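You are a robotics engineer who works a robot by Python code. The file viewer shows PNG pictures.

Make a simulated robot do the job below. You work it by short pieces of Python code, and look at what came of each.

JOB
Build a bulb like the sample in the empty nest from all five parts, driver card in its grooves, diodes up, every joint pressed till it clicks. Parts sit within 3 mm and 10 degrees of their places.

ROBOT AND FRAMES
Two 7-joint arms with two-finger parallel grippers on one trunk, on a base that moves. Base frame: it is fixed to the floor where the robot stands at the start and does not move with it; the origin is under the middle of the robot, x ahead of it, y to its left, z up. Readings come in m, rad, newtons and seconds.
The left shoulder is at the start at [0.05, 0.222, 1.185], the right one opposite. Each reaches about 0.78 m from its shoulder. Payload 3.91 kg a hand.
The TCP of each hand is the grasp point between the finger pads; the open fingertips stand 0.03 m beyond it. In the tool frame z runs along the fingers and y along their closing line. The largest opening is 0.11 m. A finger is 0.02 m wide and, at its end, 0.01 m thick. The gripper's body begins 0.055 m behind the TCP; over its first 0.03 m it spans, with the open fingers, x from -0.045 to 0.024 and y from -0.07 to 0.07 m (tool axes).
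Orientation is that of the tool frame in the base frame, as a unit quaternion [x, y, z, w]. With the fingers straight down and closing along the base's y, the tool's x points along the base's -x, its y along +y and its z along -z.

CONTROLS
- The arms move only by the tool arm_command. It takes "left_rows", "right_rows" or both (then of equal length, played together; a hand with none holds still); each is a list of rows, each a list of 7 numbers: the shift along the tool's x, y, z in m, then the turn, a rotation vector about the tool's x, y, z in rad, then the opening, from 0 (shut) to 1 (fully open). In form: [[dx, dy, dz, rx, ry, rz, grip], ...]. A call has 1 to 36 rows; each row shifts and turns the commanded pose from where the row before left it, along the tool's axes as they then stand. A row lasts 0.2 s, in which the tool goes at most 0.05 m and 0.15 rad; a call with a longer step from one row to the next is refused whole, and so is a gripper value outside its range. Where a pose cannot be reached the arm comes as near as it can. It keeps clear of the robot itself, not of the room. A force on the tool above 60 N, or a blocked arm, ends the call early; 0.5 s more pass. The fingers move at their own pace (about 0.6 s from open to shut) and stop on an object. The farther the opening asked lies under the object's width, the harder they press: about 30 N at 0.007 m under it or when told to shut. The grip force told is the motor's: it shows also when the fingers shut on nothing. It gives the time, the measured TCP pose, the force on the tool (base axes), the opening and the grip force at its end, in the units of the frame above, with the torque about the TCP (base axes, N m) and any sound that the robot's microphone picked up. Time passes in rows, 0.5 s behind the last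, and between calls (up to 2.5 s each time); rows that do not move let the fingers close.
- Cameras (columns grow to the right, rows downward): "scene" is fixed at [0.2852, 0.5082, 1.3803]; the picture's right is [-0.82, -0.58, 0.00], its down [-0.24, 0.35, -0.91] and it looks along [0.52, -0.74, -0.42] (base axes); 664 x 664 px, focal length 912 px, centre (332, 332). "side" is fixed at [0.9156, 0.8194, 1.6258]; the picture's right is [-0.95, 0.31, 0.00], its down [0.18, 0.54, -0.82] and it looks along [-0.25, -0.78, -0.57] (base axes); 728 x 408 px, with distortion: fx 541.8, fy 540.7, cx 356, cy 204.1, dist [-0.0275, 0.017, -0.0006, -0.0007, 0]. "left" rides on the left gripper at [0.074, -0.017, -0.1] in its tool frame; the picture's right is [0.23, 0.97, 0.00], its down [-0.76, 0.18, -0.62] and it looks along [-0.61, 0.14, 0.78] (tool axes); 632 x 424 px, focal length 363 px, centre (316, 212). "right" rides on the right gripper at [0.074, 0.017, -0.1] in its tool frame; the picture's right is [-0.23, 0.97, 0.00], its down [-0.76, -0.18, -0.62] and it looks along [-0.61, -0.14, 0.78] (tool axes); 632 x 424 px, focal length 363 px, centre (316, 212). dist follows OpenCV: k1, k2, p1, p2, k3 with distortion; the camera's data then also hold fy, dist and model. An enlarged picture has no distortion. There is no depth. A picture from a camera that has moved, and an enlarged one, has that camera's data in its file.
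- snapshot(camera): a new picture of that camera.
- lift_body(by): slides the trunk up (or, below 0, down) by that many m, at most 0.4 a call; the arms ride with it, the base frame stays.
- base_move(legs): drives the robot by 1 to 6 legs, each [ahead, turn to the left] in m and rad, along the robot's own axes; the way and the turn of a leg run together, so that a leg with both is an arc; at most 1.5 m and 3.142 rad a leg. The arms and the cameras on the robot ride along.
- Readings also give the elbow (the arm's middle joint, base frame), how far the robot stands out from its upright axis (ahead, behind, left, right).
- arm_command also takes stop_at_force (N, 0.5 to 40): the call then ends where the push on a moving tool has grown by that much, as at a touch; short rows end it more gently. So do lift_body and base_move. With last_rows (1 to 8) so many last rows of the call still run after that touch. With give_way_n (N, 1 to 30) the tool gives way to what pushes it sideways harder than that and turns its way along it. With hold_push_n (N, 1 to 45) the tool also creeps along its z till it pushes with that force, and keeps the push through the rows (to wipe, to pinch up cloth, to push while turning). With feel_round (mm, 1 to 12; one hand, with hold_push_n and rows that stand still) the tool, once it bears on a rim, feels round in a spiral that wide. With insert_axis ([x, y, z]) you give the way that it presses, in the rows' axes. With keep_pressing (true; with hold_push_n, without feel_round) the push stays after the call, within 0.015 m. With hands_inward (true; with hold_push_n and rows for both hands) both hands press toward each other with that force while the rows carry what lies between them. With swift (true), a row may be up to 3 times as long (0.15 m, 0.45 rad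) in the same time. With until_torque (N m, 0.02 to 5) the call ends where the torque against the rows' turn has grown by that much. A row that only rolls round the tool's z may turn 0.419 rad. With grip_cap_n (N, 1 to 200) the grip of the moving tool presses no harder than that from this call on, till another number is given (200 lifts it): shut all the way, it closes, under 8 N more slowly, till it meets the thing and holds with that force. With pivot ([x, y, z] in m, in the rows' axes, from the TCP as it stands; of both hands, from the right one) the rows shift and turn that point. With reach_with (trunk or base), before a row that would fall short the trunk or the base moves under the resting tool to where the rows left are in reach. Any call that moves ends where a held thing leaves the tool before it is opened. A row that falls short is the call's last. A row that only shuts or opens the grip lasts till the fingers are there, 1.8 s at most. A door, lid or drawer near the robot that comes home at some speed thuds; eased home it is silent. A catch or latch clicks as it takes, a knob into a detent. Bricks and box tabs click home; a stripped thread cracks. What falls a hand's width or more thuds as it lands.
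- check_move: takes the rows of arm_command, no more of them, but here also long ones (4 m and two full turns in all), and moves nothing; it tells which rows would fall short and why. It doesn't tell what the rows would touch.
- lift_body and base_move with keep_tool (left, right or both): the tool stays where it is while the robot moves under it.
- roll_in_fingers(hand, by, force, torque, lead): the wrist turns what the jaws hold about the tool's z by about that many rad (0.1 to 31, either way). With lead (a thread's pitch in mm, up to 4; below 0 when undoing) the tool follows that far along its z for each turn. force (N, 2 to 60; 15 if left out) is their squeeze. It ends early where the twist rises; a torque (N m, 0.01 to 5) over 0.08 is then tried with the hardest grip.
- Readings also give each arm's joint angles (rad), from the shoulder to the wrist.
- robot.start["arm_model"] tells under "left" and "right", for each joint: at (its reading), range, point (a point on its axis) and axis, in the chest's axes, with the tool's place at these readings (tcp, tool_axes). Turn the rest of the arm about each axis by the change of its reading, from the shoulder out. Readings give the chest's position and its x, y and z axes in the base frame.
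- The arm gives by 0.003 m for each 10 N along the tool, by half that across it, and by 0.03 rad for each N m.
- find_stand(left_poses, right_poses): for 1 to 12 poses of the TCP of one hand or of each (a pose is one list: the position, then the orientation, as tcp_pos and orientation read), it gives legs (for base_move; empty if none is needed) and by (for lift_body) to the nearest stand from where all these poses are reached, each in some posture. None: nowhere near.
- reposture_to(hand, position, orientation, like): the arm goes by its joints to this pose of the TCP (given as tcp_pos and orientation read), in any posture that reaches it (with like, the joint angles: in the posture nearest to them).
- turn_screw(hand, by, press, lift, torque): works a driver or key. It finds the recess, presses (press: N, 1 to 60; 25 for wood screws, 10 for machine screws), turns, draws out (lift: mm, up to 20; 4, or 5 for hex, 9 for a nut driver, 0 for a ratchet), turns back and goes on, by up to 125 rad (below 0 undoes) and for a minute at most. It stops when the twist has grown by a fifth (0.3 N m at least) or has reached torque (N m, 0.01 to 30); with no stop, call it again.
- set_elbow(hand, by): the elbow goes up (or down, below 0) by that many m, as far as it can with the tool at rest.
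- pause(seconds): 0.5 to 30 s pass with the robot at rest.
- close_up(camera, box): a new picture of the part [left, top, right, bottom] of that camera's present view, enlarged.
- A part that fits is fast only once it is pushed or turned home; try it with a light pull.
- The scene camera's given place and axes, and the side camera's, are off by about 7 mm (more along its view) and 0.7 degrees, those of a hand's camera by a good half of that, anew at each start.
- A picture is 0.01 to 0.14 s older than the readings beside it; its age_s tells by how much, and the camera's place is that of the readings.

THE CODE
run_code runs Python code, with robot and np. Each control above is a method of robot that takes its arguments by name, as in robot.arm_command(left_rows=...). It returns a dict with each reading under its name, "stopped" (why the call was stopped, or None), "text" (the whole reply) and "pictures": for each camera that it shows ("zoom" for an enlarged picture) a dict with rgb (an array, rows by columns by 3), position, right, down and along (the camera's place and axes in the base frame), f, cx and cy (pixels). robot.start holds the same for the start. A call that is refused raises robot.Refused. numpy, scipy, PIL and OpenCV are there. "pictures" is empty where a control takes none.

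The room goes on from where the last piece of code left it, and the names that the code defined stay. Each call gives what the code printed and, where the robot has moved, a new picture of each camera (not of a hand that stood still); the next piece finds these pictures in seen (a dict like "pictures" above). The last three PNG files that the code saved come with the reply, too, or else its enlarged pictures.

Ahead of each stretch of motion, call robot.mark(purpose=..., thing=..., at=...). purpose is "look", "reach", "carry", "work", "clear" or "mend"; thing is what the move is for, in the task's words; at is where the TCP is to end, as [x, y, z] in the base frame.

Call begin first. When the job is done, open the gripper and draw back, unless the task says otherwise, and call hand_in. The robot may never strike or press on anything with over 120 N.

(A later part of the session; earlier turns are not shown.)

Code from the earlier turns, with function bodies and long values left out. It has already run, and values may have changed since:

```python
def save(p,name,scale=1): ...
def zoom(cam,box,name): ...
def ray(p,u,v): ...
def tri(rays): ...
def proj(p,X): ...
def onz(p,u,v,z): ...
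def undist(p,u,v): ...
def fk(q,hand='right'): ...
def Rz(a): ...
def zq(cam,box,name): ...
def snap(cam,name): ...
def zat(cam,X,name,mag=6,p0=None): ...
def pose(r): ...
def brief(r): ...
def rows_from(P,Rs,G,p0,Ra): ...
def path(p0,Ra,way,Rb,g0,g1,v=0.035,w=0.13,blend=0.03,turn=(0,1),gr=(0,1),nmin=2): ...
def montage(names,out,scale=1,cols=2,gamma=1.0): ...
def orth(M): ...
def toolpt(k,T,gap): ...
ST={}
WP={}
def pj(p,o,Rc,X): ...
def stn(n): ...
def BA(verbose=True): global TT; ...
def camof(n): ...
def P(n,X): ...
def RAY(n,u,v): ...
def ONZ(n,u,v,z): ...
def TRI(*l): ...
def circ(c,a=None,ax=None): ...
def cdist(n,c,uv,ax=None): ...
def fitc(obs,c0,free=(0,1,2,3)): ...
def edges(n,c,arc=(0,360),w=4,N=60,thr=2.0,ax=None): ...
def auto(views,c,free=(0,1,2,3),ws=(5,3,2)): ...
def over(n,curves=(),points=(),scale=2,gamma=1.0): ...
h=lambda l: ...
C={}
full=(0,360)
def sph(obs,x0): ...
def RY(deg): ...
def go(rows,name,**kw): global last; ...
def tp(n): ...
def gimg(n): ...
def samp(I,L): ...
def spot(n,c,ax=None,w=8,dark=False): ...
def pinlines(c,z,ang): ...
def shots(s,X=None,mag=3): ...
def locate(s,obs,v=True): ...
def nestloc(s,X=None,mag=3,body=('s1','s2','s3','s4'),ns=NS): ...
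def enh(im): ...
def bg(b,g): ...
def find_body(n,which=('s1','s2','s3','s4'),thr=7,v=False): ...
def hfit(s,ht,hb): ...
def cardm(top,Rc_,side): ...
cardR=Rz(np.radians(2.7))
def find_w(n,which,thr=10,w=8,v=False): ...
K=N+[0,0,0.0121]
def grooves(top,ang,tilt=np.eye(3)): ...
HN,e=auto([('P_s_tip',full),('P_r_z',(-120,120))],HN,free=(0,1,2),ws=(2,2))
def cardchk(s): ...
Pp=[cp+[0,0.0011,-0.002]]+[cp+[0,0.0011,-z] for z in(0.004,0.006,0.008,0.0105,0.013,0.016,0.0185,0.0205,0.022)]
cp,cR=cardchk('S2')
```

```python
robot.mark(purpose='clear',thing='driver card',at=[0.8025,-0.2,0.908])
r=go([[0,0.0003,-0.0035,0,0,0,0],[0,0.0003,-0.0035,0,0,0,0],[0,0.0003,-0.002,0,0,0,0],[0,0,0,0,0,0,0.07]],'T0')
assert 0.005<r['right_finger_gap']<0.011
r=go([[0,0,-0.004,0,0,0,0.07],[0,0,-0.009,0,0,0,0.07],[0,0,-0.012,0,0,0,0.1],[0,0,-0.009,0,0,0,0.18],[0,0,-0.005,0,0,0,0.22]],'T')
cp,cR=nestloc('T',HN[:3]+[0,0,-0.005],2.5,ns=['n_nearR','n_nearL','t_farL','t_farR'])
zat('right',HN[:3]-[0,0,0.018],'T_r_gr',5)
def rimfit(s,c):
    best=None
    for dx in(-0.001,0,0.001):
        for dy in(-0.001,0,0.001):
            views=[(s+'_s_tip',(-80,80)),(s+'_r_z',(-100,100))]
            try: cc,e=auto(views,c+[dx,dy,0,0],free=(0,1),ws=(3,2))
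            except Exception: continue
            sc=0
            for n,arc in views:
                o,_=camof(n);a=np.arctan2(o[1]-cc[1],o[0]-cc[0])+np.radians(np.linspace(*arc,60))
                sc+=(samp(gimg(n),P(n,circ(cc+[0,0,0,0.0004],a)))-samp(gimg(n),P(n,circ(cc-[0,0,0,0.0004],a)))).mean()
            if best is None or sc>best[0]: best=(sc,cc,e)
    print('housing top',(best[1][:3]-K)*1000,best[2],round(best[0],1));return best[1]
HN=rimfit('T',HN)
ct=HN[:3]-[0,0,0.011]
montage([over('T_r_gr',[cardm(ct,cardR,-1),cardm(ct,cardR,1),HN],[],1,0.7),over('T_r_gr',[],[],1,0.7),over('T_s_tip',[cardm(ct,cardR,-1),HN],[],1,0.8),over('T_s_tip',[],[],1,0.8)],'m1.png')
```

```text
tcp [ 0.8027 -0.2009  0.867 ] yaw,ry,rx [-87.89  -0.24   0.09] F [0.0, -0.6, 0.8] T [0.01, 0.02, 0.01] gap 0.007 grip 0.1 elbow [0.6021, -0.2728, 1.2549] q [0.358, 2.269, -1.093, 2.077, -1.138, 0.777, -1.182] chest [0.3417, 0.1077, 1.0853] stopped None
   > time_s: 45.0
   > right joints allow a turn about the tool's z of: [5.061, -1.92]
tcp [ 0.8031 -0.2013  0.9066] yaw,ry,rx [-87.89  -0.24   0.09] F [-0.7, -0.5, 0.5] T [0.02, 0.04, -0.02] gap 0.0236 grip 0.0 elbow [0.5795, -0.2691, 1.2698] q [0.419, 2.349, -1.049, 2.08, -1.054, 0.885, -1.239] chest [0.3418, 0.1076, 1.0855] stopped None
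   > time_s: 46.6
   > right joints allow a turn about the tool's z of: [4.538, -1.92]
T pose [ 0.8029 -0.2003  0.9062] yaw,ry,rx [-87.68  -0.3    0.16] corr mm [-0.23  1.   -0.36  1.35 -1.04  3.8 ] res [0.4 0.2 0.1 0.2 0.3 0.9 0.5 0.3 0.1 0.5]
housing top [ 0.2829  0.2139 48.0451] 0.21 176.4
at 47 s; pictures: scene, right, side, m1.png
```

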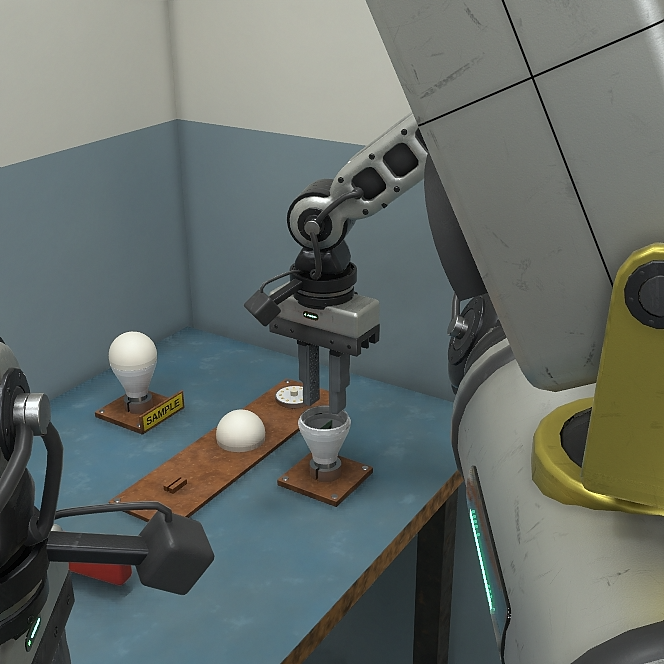

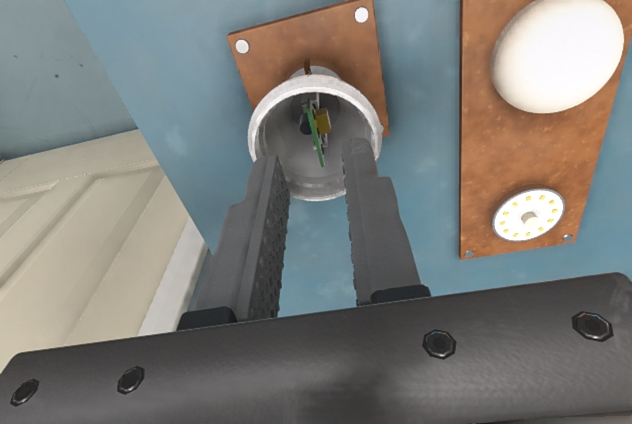

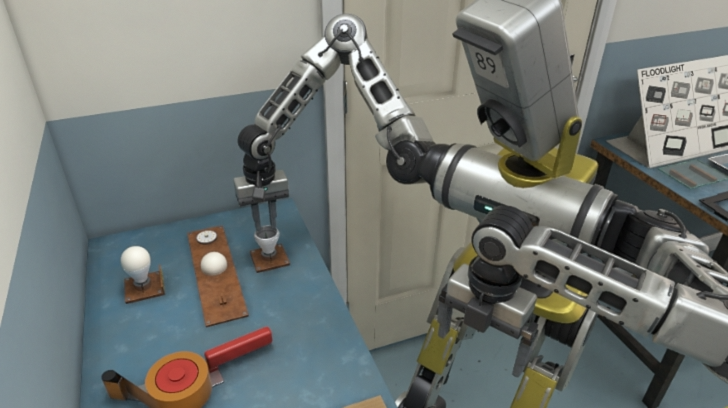

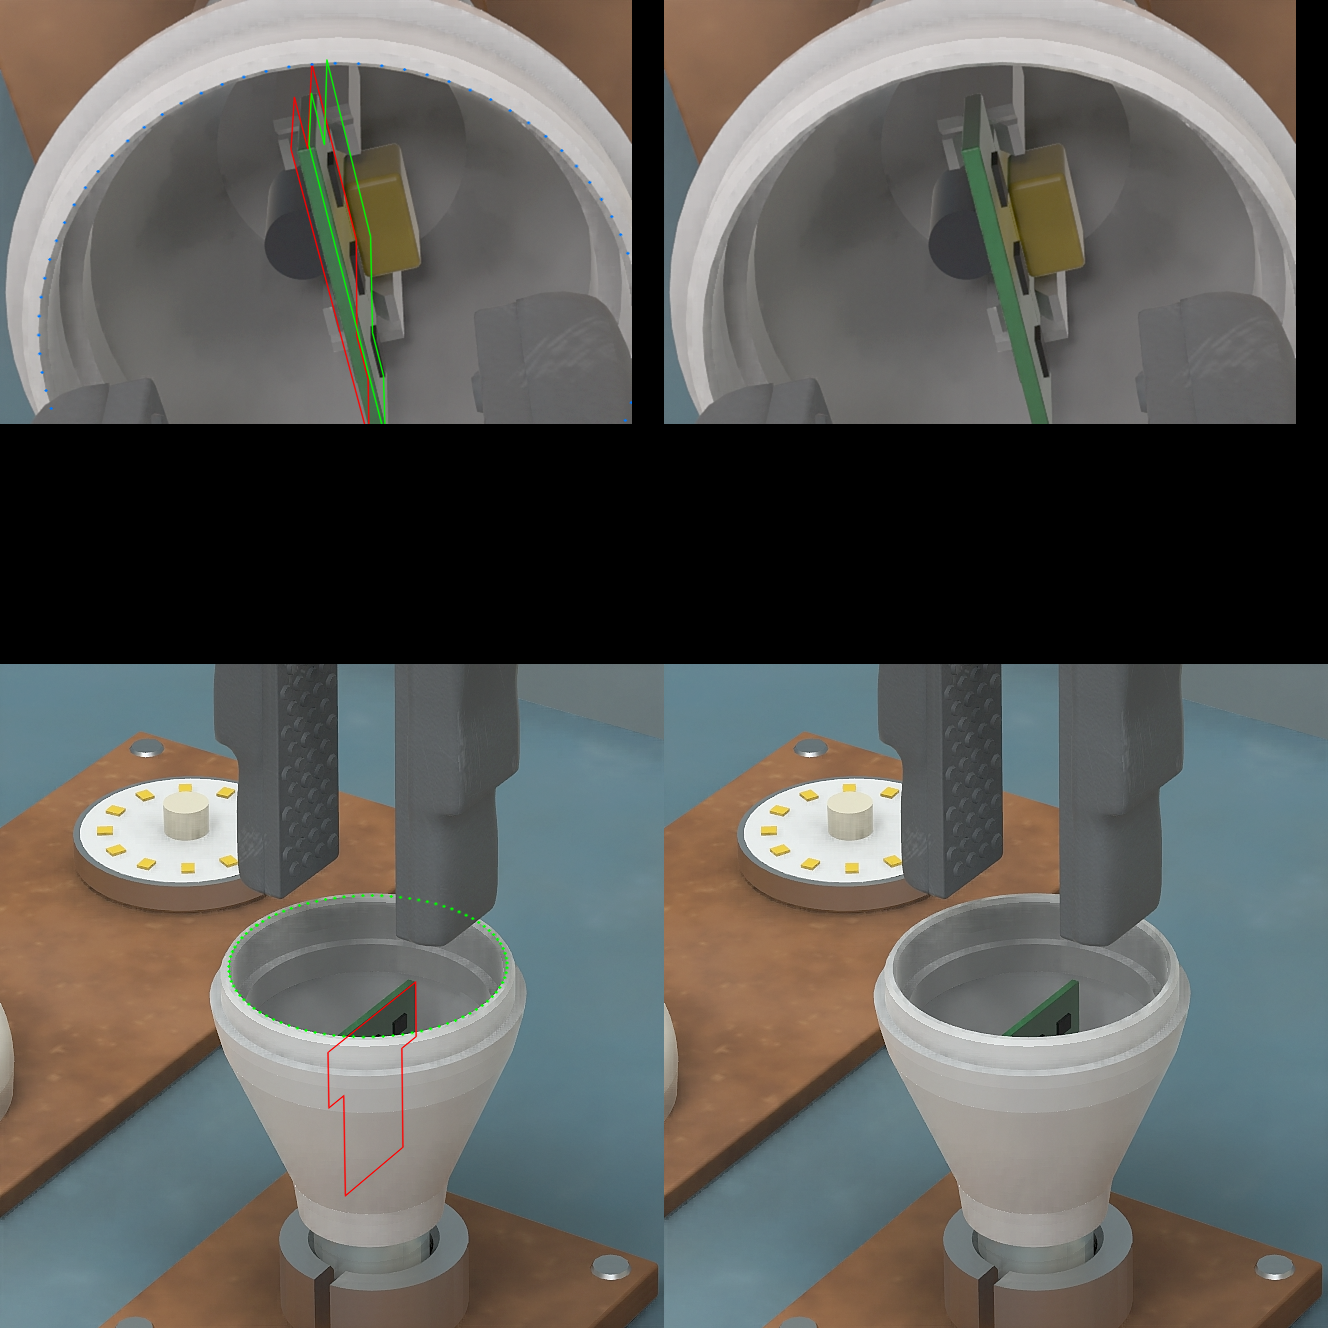

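```python
Hc,e=auto([('s_parts1',full),('B_r_hous',full)],C['h_i']+[-0.0003,0.0004,0,0],ws=(2,2))
led,e=fitc([('s_parts1',h([(625,349),(450,382),(780,380)])),('B_r_hous',h([(610,713),(962,350),(700,85)]))],Hc+[0,0,-0.009,-0.003],(2,3));print('ledge',led-np.r_[Hc[:3],0],e)
kn=WP['knob'];cp,cR=ST['T']
tgt=np.array([kn[0],kn[1],0.8250])
rows=path(cp,cR,[cp+[0.035,-0.03,0.003],tgt+[0,0,0.045],tgt],RY(-87.3),0.22,0.22,v=0.028,blend=0.03,turn=(0.1,0.7))
print(robot.check_move(right_rows=rows)['text'])
robot.mark(purpose='reach',thing='diode plate',at=tgt.tolist())
r=go(rows,'U');print('aim',tgt)
cp,cR=nestloc('U',kn-[0,0,0.005],2.5,ns=['t_farL','t_farR'])
print('knob top in tool mm',cR.T@(kn-cp)*1000)
LW=np.r_[kn-[0,0,0.0069],0.0236]
montage([over(n,[LW,np.r_[kn,0.005]],tp(n),1,0.9) for n in['U_r_z','U_s_tip']],'m1.png')
```

```text
ledge [ 0.      0.     -0.0089  0.0231] 0.5741195870524121
every row is in reach
tcp [ 0.9404 -0.3194  0.8263] yaw,ry,rx [-87.24   0.07  -0.41] F [-0.9, 0.4, -0.1] T [0.04, 0.0, 0.0] gap 0.0236 grip 0.0 elbow [0.6785, -0.2867, 1.1334] q [0.291, 1.778, -0.918, 1.143, -1.098, 1.117, -1.67] chest [0.3418, 0.1076, 1.0855] stopped None
   > time_s: 49.2
   > right joints allow a turn about the tool's z of: [5.585, -1.222]
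aim [ 0.9397 -0.3197  0.825 ]
U pose [ 0.9411 -0.3191  0.8255] yaw,ry,rx [-87.19   0.02  -0.29] corr mm [ 0.72  0.33 -0.83  2.12 -0.88  0.95] res [0.4 0.7 0.2 0.5 0.1 0.4 0.4 0.6]
knob top in tool mm [-0.4026 -1.4145 25.8307]
at 49 s; pictures: scene, right, side, m1.png
```

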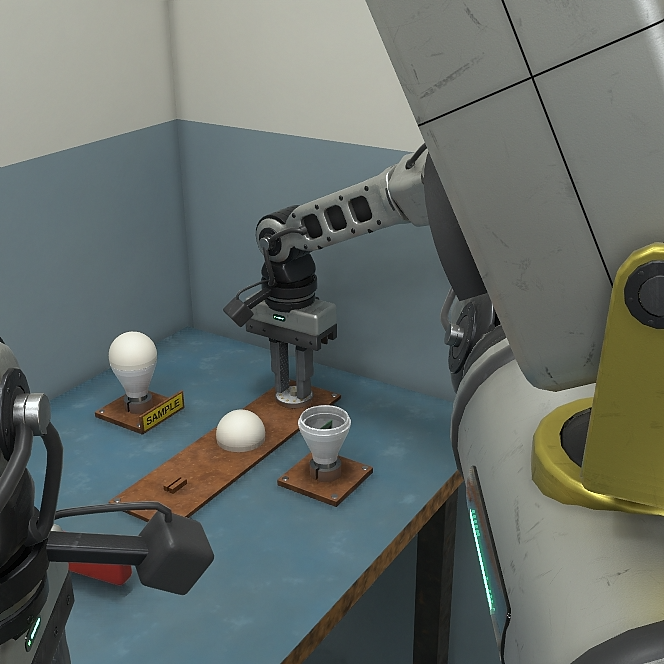

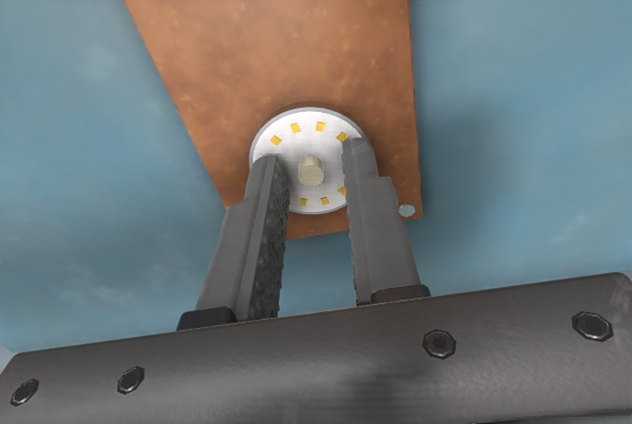

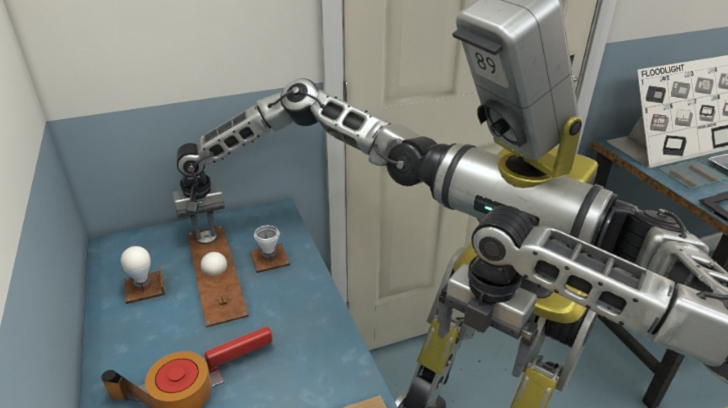

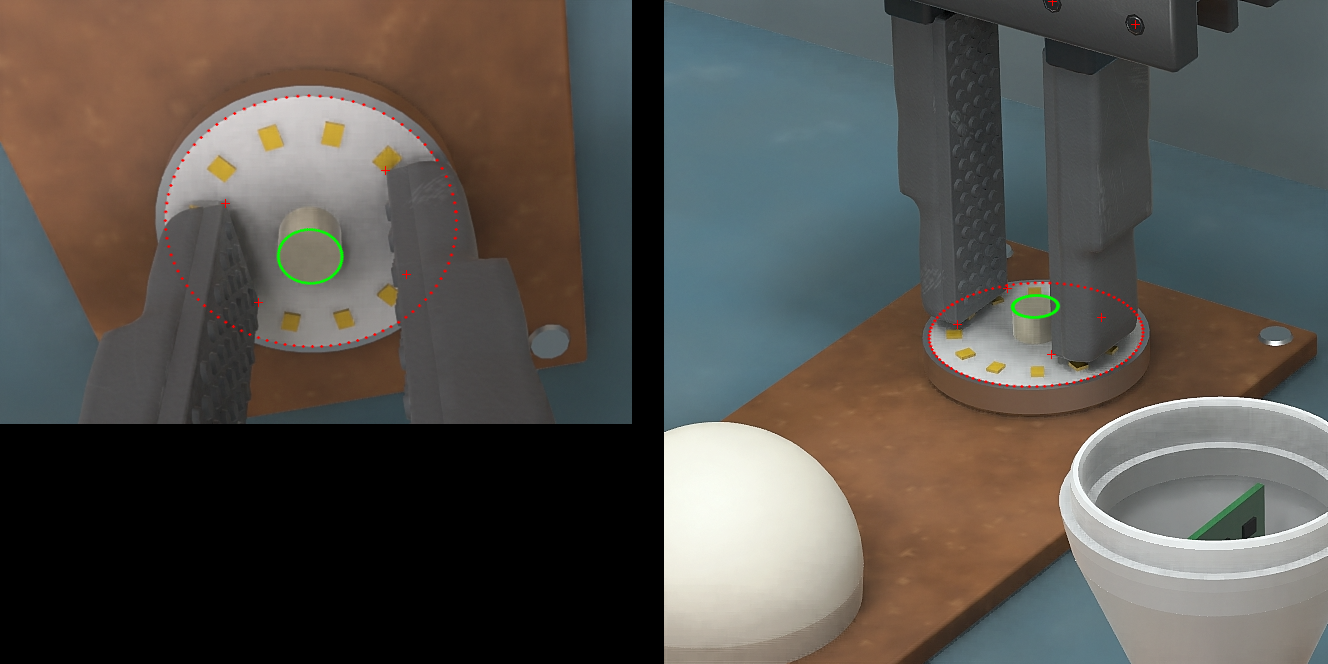

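```python
robot.mark(purpose='reach',thing='diode plate',at=[float(kn[0]),float(kn[1]),0.8233])
r=go([[-0.0002,-0.0007,0.001,0,0,0,0.14],[-0.0001,-0.0004,0.0012,0,0,0,0.14],[0,0,0,0,0,0,0.14],[0,0,0,0,0,0,0],[0,0,0,0,0,0,0]],'V',grip_cap_n=26)
cp,cR=nestloc('V',kn-[0,0,0.005],2.5,ns=['t_farL','t_farR'])
LW,e=auto([('V_r_z',(-60,60)),('V_s_tip',(-100,100))],LW,free=(0,1,2),ws=(4,3,2));lT=cR.T@(LW[:3]-cp);print(LW,e,'plate top in tool mm',lT*1000)
montage([over(n,[LW],[],1,0.9) for n in['V_r_z','V_s_tip']],'m1.png')
```

```text
tcp [ 0.9394 -0.3203  0.823 ] yaw,ry,rx [-87.08  -0.01  -0.32] F [0.6, 0.6, -1.0] T [-0.02, 0.02, 0.0] gap 0.0087 grip 24.4 elbow [0.6756, -0.2855, 1.1333] q [0.29, 1.778, -0.927, 1.147, -1.093, 1.108, -1.672] chest [0.3418, 0.1076, 1.0855] stopped None
   > time_s: 50.6
   > right joints allow a turn about the tool's z of: [5.585, -1.222]
V pose [ 0.9394 -0.3201  0.8233] yaw,ry,rx [-87.14   0.07  -0.28] corr mm [ 0.05  0.21  0.31  0.84  1.32 -0.95] res [0.3 0.3 0.4 0.7 0.6 0.4 0.8 0.6]
[ 0.9394 -0.3197  0.793   0.0236] 0.24 plate top in tool mm [ 0.4994  0.0511 30.3335]
at 51 s; pictures: scene, right, side, m1.png
```

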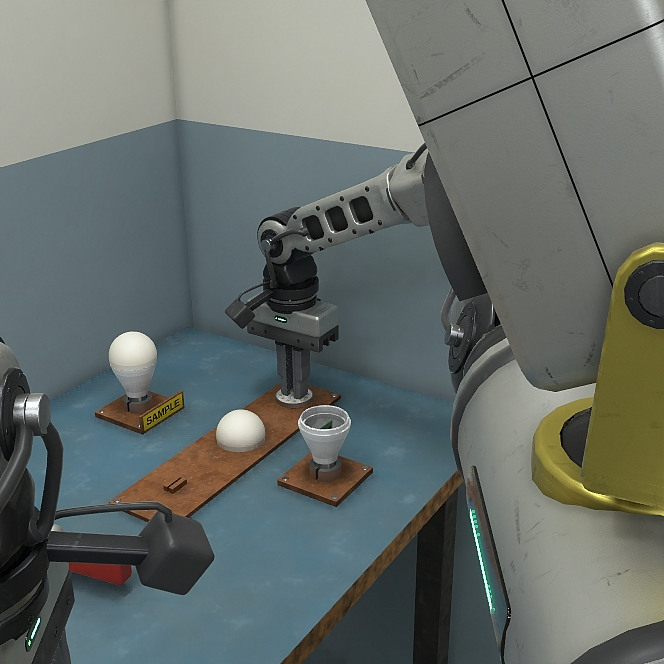

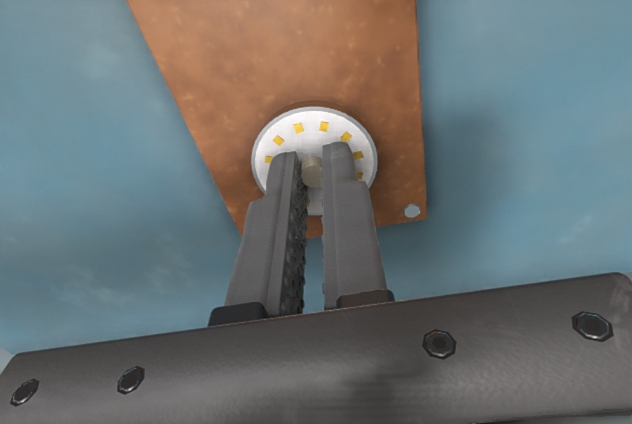

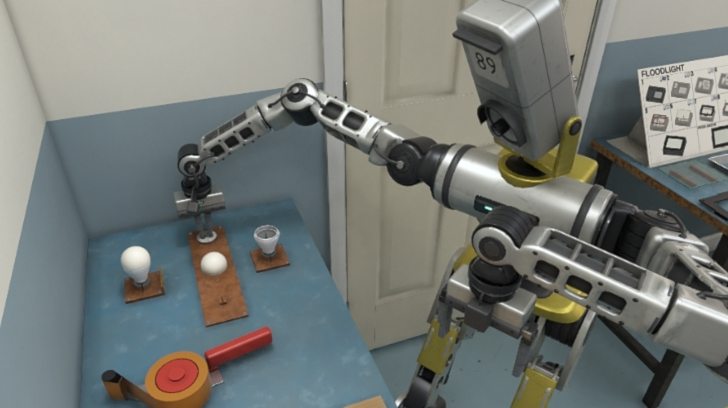

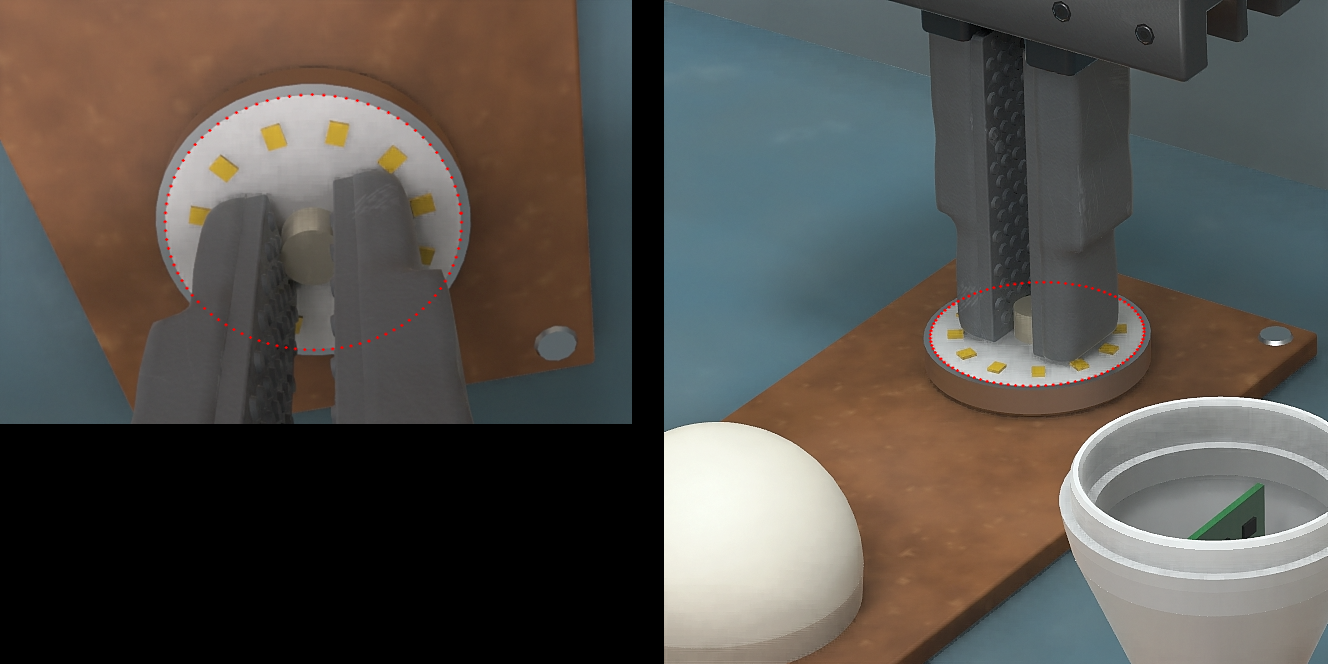

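```python
cp,cR=ST['V'];Rb=cR.copy()
tgt=HN[:3]+[0,0,0.0112]-Rb@lT
rows=path(cp,cR,[cp+[0,0,0.085],tgt+[0,0,0.026],tgt],Rb,0,0,v=0.027,blend=0.045)
robot.mark(purpose='carry',thing='diode plate',at=(tgt-[0,0,0.01]).tolist())
r=go(rows,'W');print('aim',tgt)
def ledchk(s):
    global LW
    cp,cR=nestloc(s,HN[:3]+[0,0,-0.005],2.3,ns=['n_nearR','n_nearL','t_farL','t_farR'])
    LW,e=auto([(s+'_r_z',(-60,60)),(s+'_s_tip',(-100,100))],np.r_[cp+cR@lT,0.0236],free=(0,1,2),ws=(3,2,2));print('plate top vs rim',(LW-HN)[:3]*1000,e,'in tool',cR.T@(LW[:3]-cp)*1000)
    montage([over(n,[LW,HN+[0,0,-0.0055,0.0035]],[],1,0.9) for n in[s+'_r_z',s+'_s_tip']],'m1.png')
    return cp,cR
cp,cR=ledchk('W')
```

```text
tcp [ 0.8027 -0.2004  0.9032] yaw,ry,rx [-87.16   0.24  -0.09] F [0.6, -0.7, -0.3] T [0.02, 0.01, -0.01] gap 0.0087 grip 23.8 elbow [0.5826, -0.2739, 1.2651] q [0.433, 2.332, -1.051, 2.08, -1.08, 0.904, -1.225] chest [0.3417, 0.1076, 1.0855] stopped None
   > time_s: 53.7
   > right joints allow a turn about the tool's z of: [4.712, -1.92]
aim [ 0.8031 -0.2006  0.9032]
W pose [ 0.8024 -0.2002  0.9041] yaw,ry,rx [-87.19   0.15  -0.1 ] corr mm [-0.34  0.18  0.85 -0.15 -1.65 -0.57] res [0.3 0.3 0.2 0.3 0.8 0.4 0.8 0.3 0.3 0.1]
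plate top vs rim [-0.7432  0.4853 12.0373] 0.25 in tool [ 0.4822  0.0481 30.3237]
at 54 s; pictures: scene, right, side, m1.png
```

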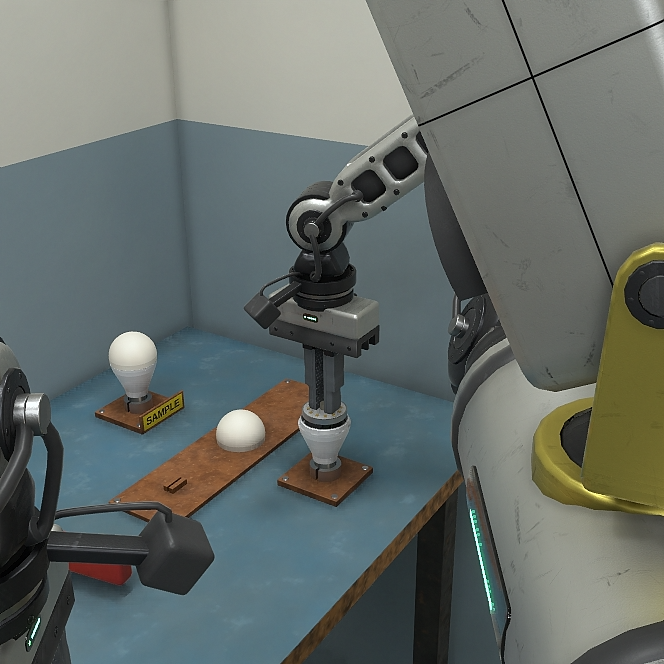

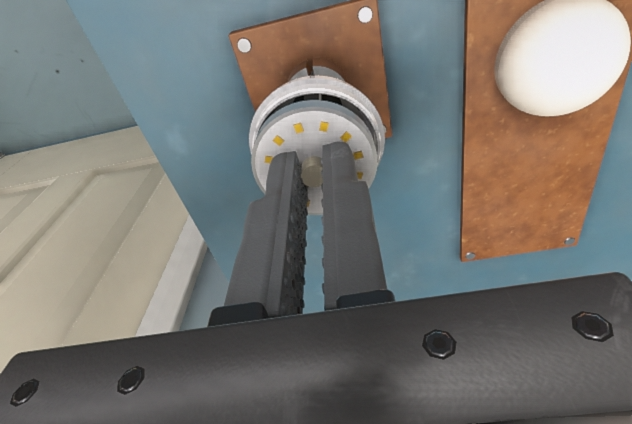

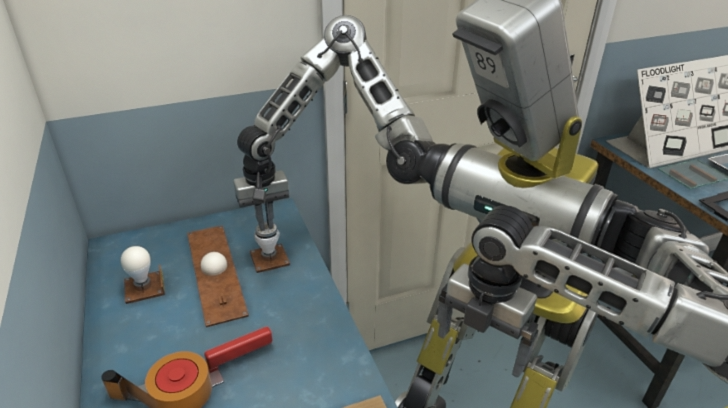

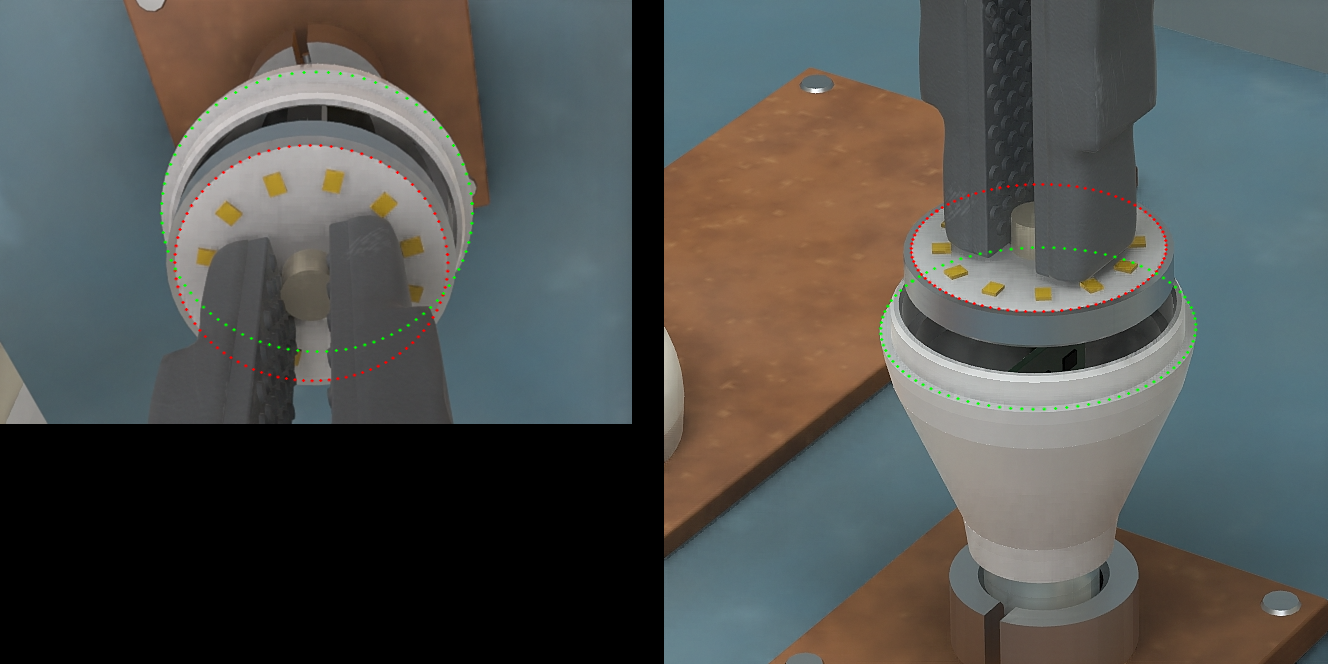

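```python
cp,cR=ST['W']
Pp=[cp+[0.0003,-0.0004,-z] for z in(0.002,0.004,0.006,0.008,0.010,0.012,0.0135)]
r=go(rows_from(Pp,[cR]*len(Pp),[0]*len(Pp),cp,cR),'X',stop_at_force=5)
cp,cR=ledchk('X')
```

```text
tcp [ 0.8028 -0.1995  0.8897] yaw,ry,rx [-87.16   0.16  -0.17] F [-0.4, 0.1, 1.5] T [-0.04, -0.02, 0.0] gap 0.0087 grip 24.2 elbow [0.5878, -0.2765, 1.2624] q [0.414, 2.306, -1.066, 2.08, -1.11, 0.867, -1.206] chest [0.3416, 0.1077, 1.0855] stopped None
   > time_s: 55.4
   > right joints allow a turn about the tool's z of: [4.712, -1.92]
   > heard: snap
X pose [ 0.803  -0.2001  0.8911] yaw,ry,rx [-87.16   0.06  -0.14] corr mm [ 0.17 -0.59  1.35  0.46 -1.63  0.12] res [0.6 0.7 0.7 0.3 0.4 0.5 0.4 0.2 0.2 0.2]
plate top vs rim [-0.0827  0.578  -0.9677] 0.23 in tool [ 0.4769  0.055  30.3271]
at 55 s; pictures: scene, right, side, m1.png
```

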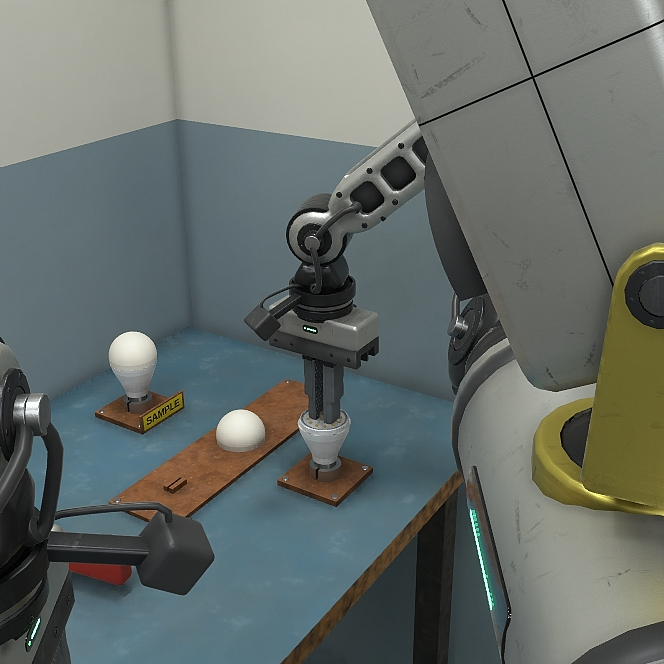

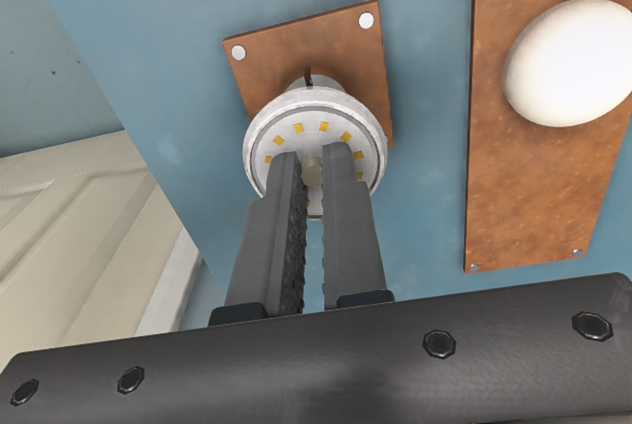

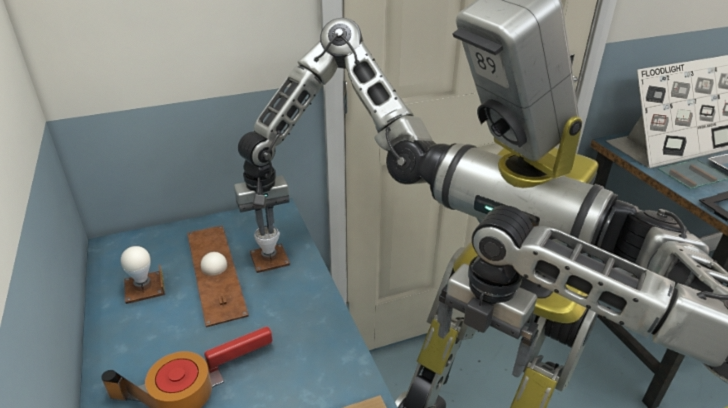

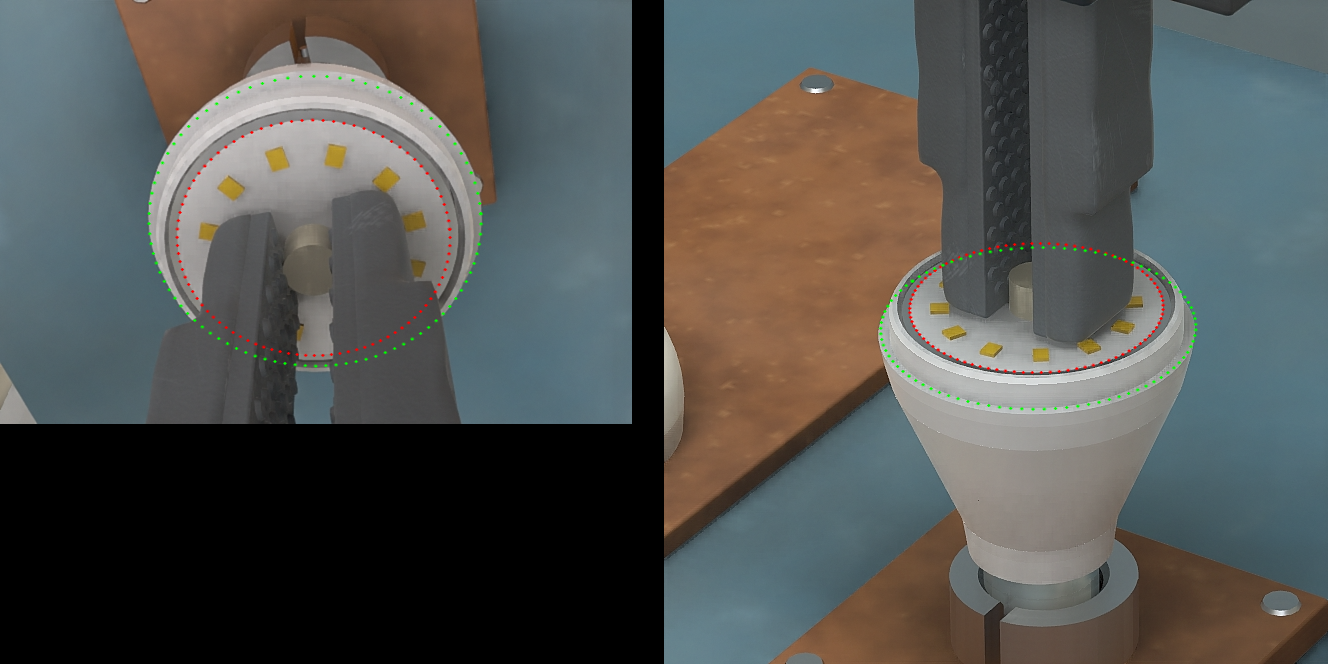

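```python
robot.mark(purpose='work',thing='press the diode plate home',at=(ST['X'][0]-[0,0,0.001]).tolist())
r=go([[-0.0001,-0.0002,0.0015,0,0,0,0]]*5,'Y',stop_at_force=20)
cp,cR=ledchk('Y')
def hbot(s,z0):
    zat('scene',K+[0,0,0.01],s+'_s_hb',6);zat('side',K+[0,0,0.01],s+'_d_hb',6)
    c,e=auto([(s+'_s_hb',(-88,88)),(s+'_d_hb',(-88,88))],np.r_[K+[0,0,z0],0.014],free=(0,1,2),ws=(5,3,2));print('housing bottom',(c[:3]-K)*1000,e);return c
c1=hbot('Y',-0.005)
robot.mark(purpose='work',thing='light pull on the diode plate to check its joint',at=(cp+[0,0,0.003]).tolist())
zY=cp[2]
r=go([[0,0.0003,-0.0033,0,0,0,0]]*3,'Z')
cp,cR=ledchk('Z')
c2=hbot('Z',-0.0055+cp[2]-zY)
montage([over('Y_s_hb',[c1],[],1),over('Z_s_hb',[c1,c2],[],1)],'m2.png')
```

```text
tcp [ 0.802  -0.2004  0.8897] yaw,ry,rx [-87.25  -0.25  -0.24] F [0.1, 0.3, 14.6] T [0.04, -0.01, 0.02] gap 0.0087 grip 23.8 elbow [0.5886, -0.2752, 1.2636] q [0.414, 2.302, -1.073, 2.08, -1.115, 0.859, -1.206] chest [0.3411, 0.1097, 1.0865] stopped None
   > time_s: 56.6
   > right joints allow a turn about the tool's z of: [4.887, -1.92]
Y pose [ 0.8028 -0.2005  0.8898] yaw,ry,rx [-87.18  -0.19  -0.16] corr mm [ 0.76 -0.09  0.09  1.34  0.96  1.17] res [0.3 0.2 0.1 0.4 0.4 0.3 0.6 0.2 0.1 0.3]
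plate top vs rim [-0.201   0.164  -2.1572] 0.24 in tool [ 0.4695  0.0139 30.2521]
housing bottom [-0.0261  0.6425 -5.2988] 0.25
tcp [ 0.8039 -0.2001  0.892 ] yaw,ry,rx [-87.08   0.08  -0.08] F [0.4, 0.4, -0.2] T [0.0, -0.02, 0.02] gap 0.0087 grip 24.0 elbow [0.5885, -0.2741, 1.2626] q [0.419, 2.309, -1.068, 2.08, -1.107, 0.871, -1.211] chest [0.3415, 0.109, 1.0871] stopped None
   > time_s: 57.6
   > right joints allow a turn about the tool's z of: [4.712, -1.92]
Z pose [ 0.8025 -0.2008  0.8916] yaw,ry,rx [-87.15   0.13  -0.12] corr mm [-1.38 -0.68 -0.44 -0.59  0.85 -1.24] res [0.3 0.4 0.5 0.4 0.4 0.4 0.7 0.2 0.3 0.2]
plate top vs rim [-0.5691 -0.2395 -0.5201] 0.27 in tool [ 0.3343  0.047  30.3899]
housing bottom [-0.5553  0.3556 -3.4329] 0.24
at 58 s; pictures: scene, side, m1.png, m2.png
```

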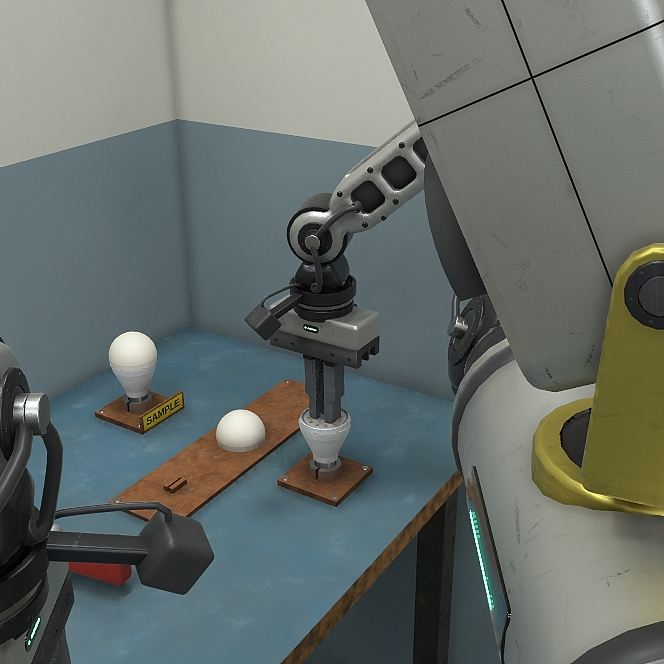

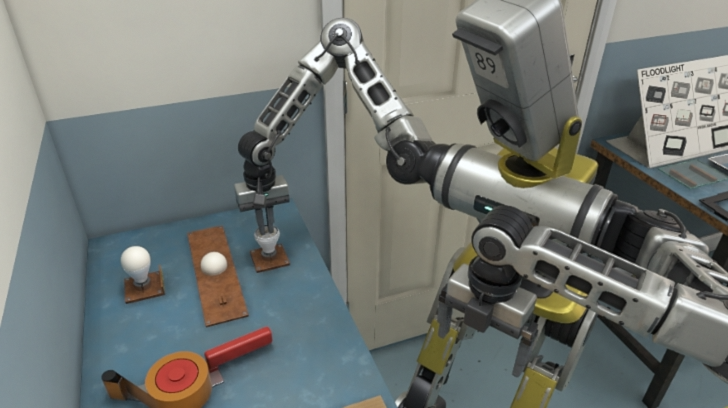

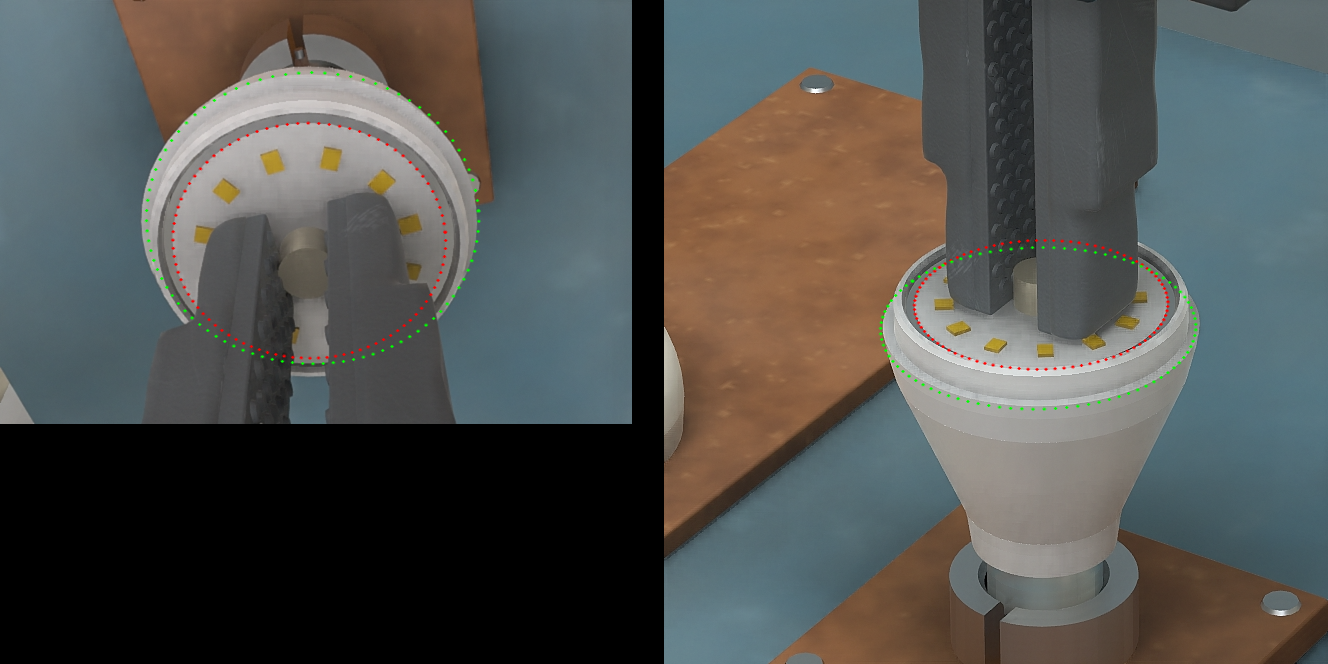

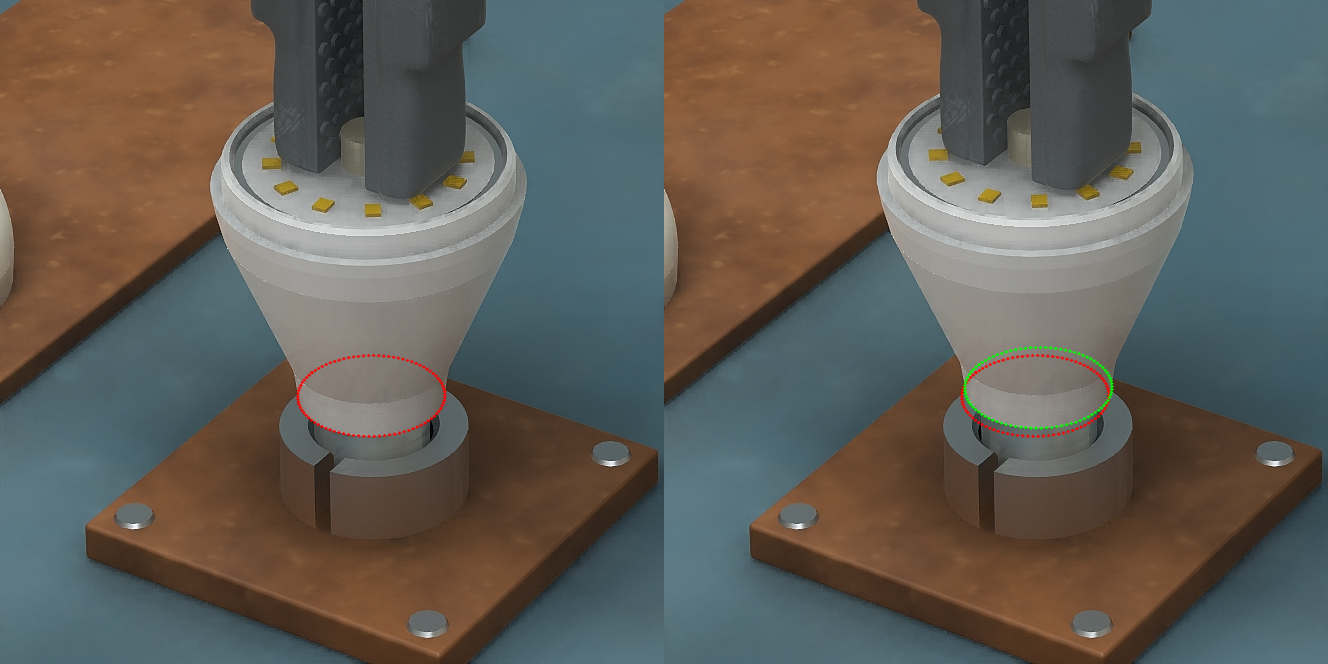

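```python
D0,e=sph([('s_dome',[(310,238),(454,375),(205,280),(410,278)]),('B_r_cap6',h([(125,2),(530,226),(970,2)])),('d_far',h([(770,406),(611,560)]))],[0.934,-0.205,0.795,0.03]);print(D0,e)
robot.mark(purpose='work',thing='seat the stack in the nest',at=[0.8028,-0.2008,0.89])
r=go([[0,0.0002,0.0017,0,0,0,0],[0,0,0.0015,0,0,0,0]],'AA',stop_at_force=6)
cp,cR=ledchk('AA')
assert LW[2]-HN[2]<-0.0012
up=cp+[0,0,0.018]
robot.mark(purpose='clear',thing='diode plate',at=up.tolist())
r=go([[0,0,-0.001,0,0,0,0.13],[0,0,0,0,0,0,0.16],[0,0,-0.006,0,0,0,0.16],[0,0,-0.012,0,0,0,0.22]],'AB0')
tgt=np.array([D0[0],D0[1],0.8187])
rows=path(up,cR,[[up[0],up[1],0.922],tgt+[0,0,0.085],tgt],RY(-87.3),0.22,0.75,v=0.028,blend=0.025,turn=(0.1,0.7),gr=(0.1,0.55))
robot.mark(purpose='reach',thing='bulb dome',at=tgt.tolist())
r=go(rows,'AB');print('aim',tgt)
cp,cR=nestloc('AB',D0[:3],2.0,ns=['n_nearR','n_nearL'])
print('dome centre in tool mm',cR.T@(D0[:3]-cp)*1000)
DB=np.r_[D0[:2],0.7855,0.0295]
montage([over(n,[DB],tp(n),1,0.9) for n in['AB_r_z','AB_s_tip']],'m1.png')
```

```text
[ 0.9332 -0.2042  0.7931  0.0297] [-0.0165  0.0078  0.0097  0.1308 -0.0195 -0.0917  0.0215 -0.0331 -0.009 ]
tcp [ 0.8038 -0.2008  0.8902] yaw,ry,rx [-87.25   0.08  -0.08] F [-0.5, -0.4, 2.2] T [0.04, 0.03, -0.01] gap 0.0087 grip 24.3 elbow [0.5898, -0.2743, 1.2577] q [0.417, 2.304, -1.072, 2.075, -1.108, 0.867, -1.211] chest [0.3414, 0.1091, 1.0873] stopped None
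   > time_s: 58.2
   > right joints allow a turn about the tool's z of: [4.712, -1.92]
AA pose [ 0.8032 -0.2015  0.8903] yaw,ry,rx [-87.17   0.14  -0.06] corr mm [-0.57 -0.74  0.06  0.44  1.13  1.31] res [0.1 0.4 0.1 0.3 0.2 0.4 0.6 0.5 0.1 0.3]
plate top vs rim [ 0.1186 -0.8867 -1.5925] 0.24 in tool [ 0.4186  0.0383 30.1574]
tcp [ 0.8013 -0.2005  0.9087] yaw,ry,rx [-87.08   0.16  -0.17] F [-0.6, -0.8, 0.4] T [0.01, 0.0, 0.02] gap 0.0241 grip 0.0 elbow [0.5792, -0.268, 1.2684] q [0.443, 2.342, -1.051, 2.082, -1.073, 0.915, -1.234] chest [0.3413, 0.1091, 1.0872] stopped None
   > time_s: 59.6
   > right joints allow a turn about the tool's z of: [4.538, -1.92]
tcp [ 0.9319 -0.2048  0.8164] yaw,ry,rx [-87.08   0.    -0.  ] F [-0.3, 0.7, -0.1] T [-0.02, -0.03, 0.01] gap 0.0822 grip 0.1 elbow [0.6897, -0.2755, 1.1468] q [0.045, 1.819, -0.62, 1.494, -1.237, 1.042, -1.26] chest [0.3417, 0.1077, 1.0849] stopped None
   > time_s: 62.0
   > right joints allow a turn about the tool's z of: [5.411, -1.745]
aim [ 0.9332 -0.2042  0.8187]
AB pose [ 0.9321 -0.2056  0.8169] yaw,ry,rx [-87.11  -0.03   0.07] corr mm [ 0.21 -0.82  0.54  1.19 -0.51 -0.5 ] res [0.8 0.1 0.2 0.2 0.3 0.2 0.4 0.3]
dome centre in tool mm [ 1.362   1.1248 23.7998]
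at 62 s; pictures: scene, right, side, m1.png
```

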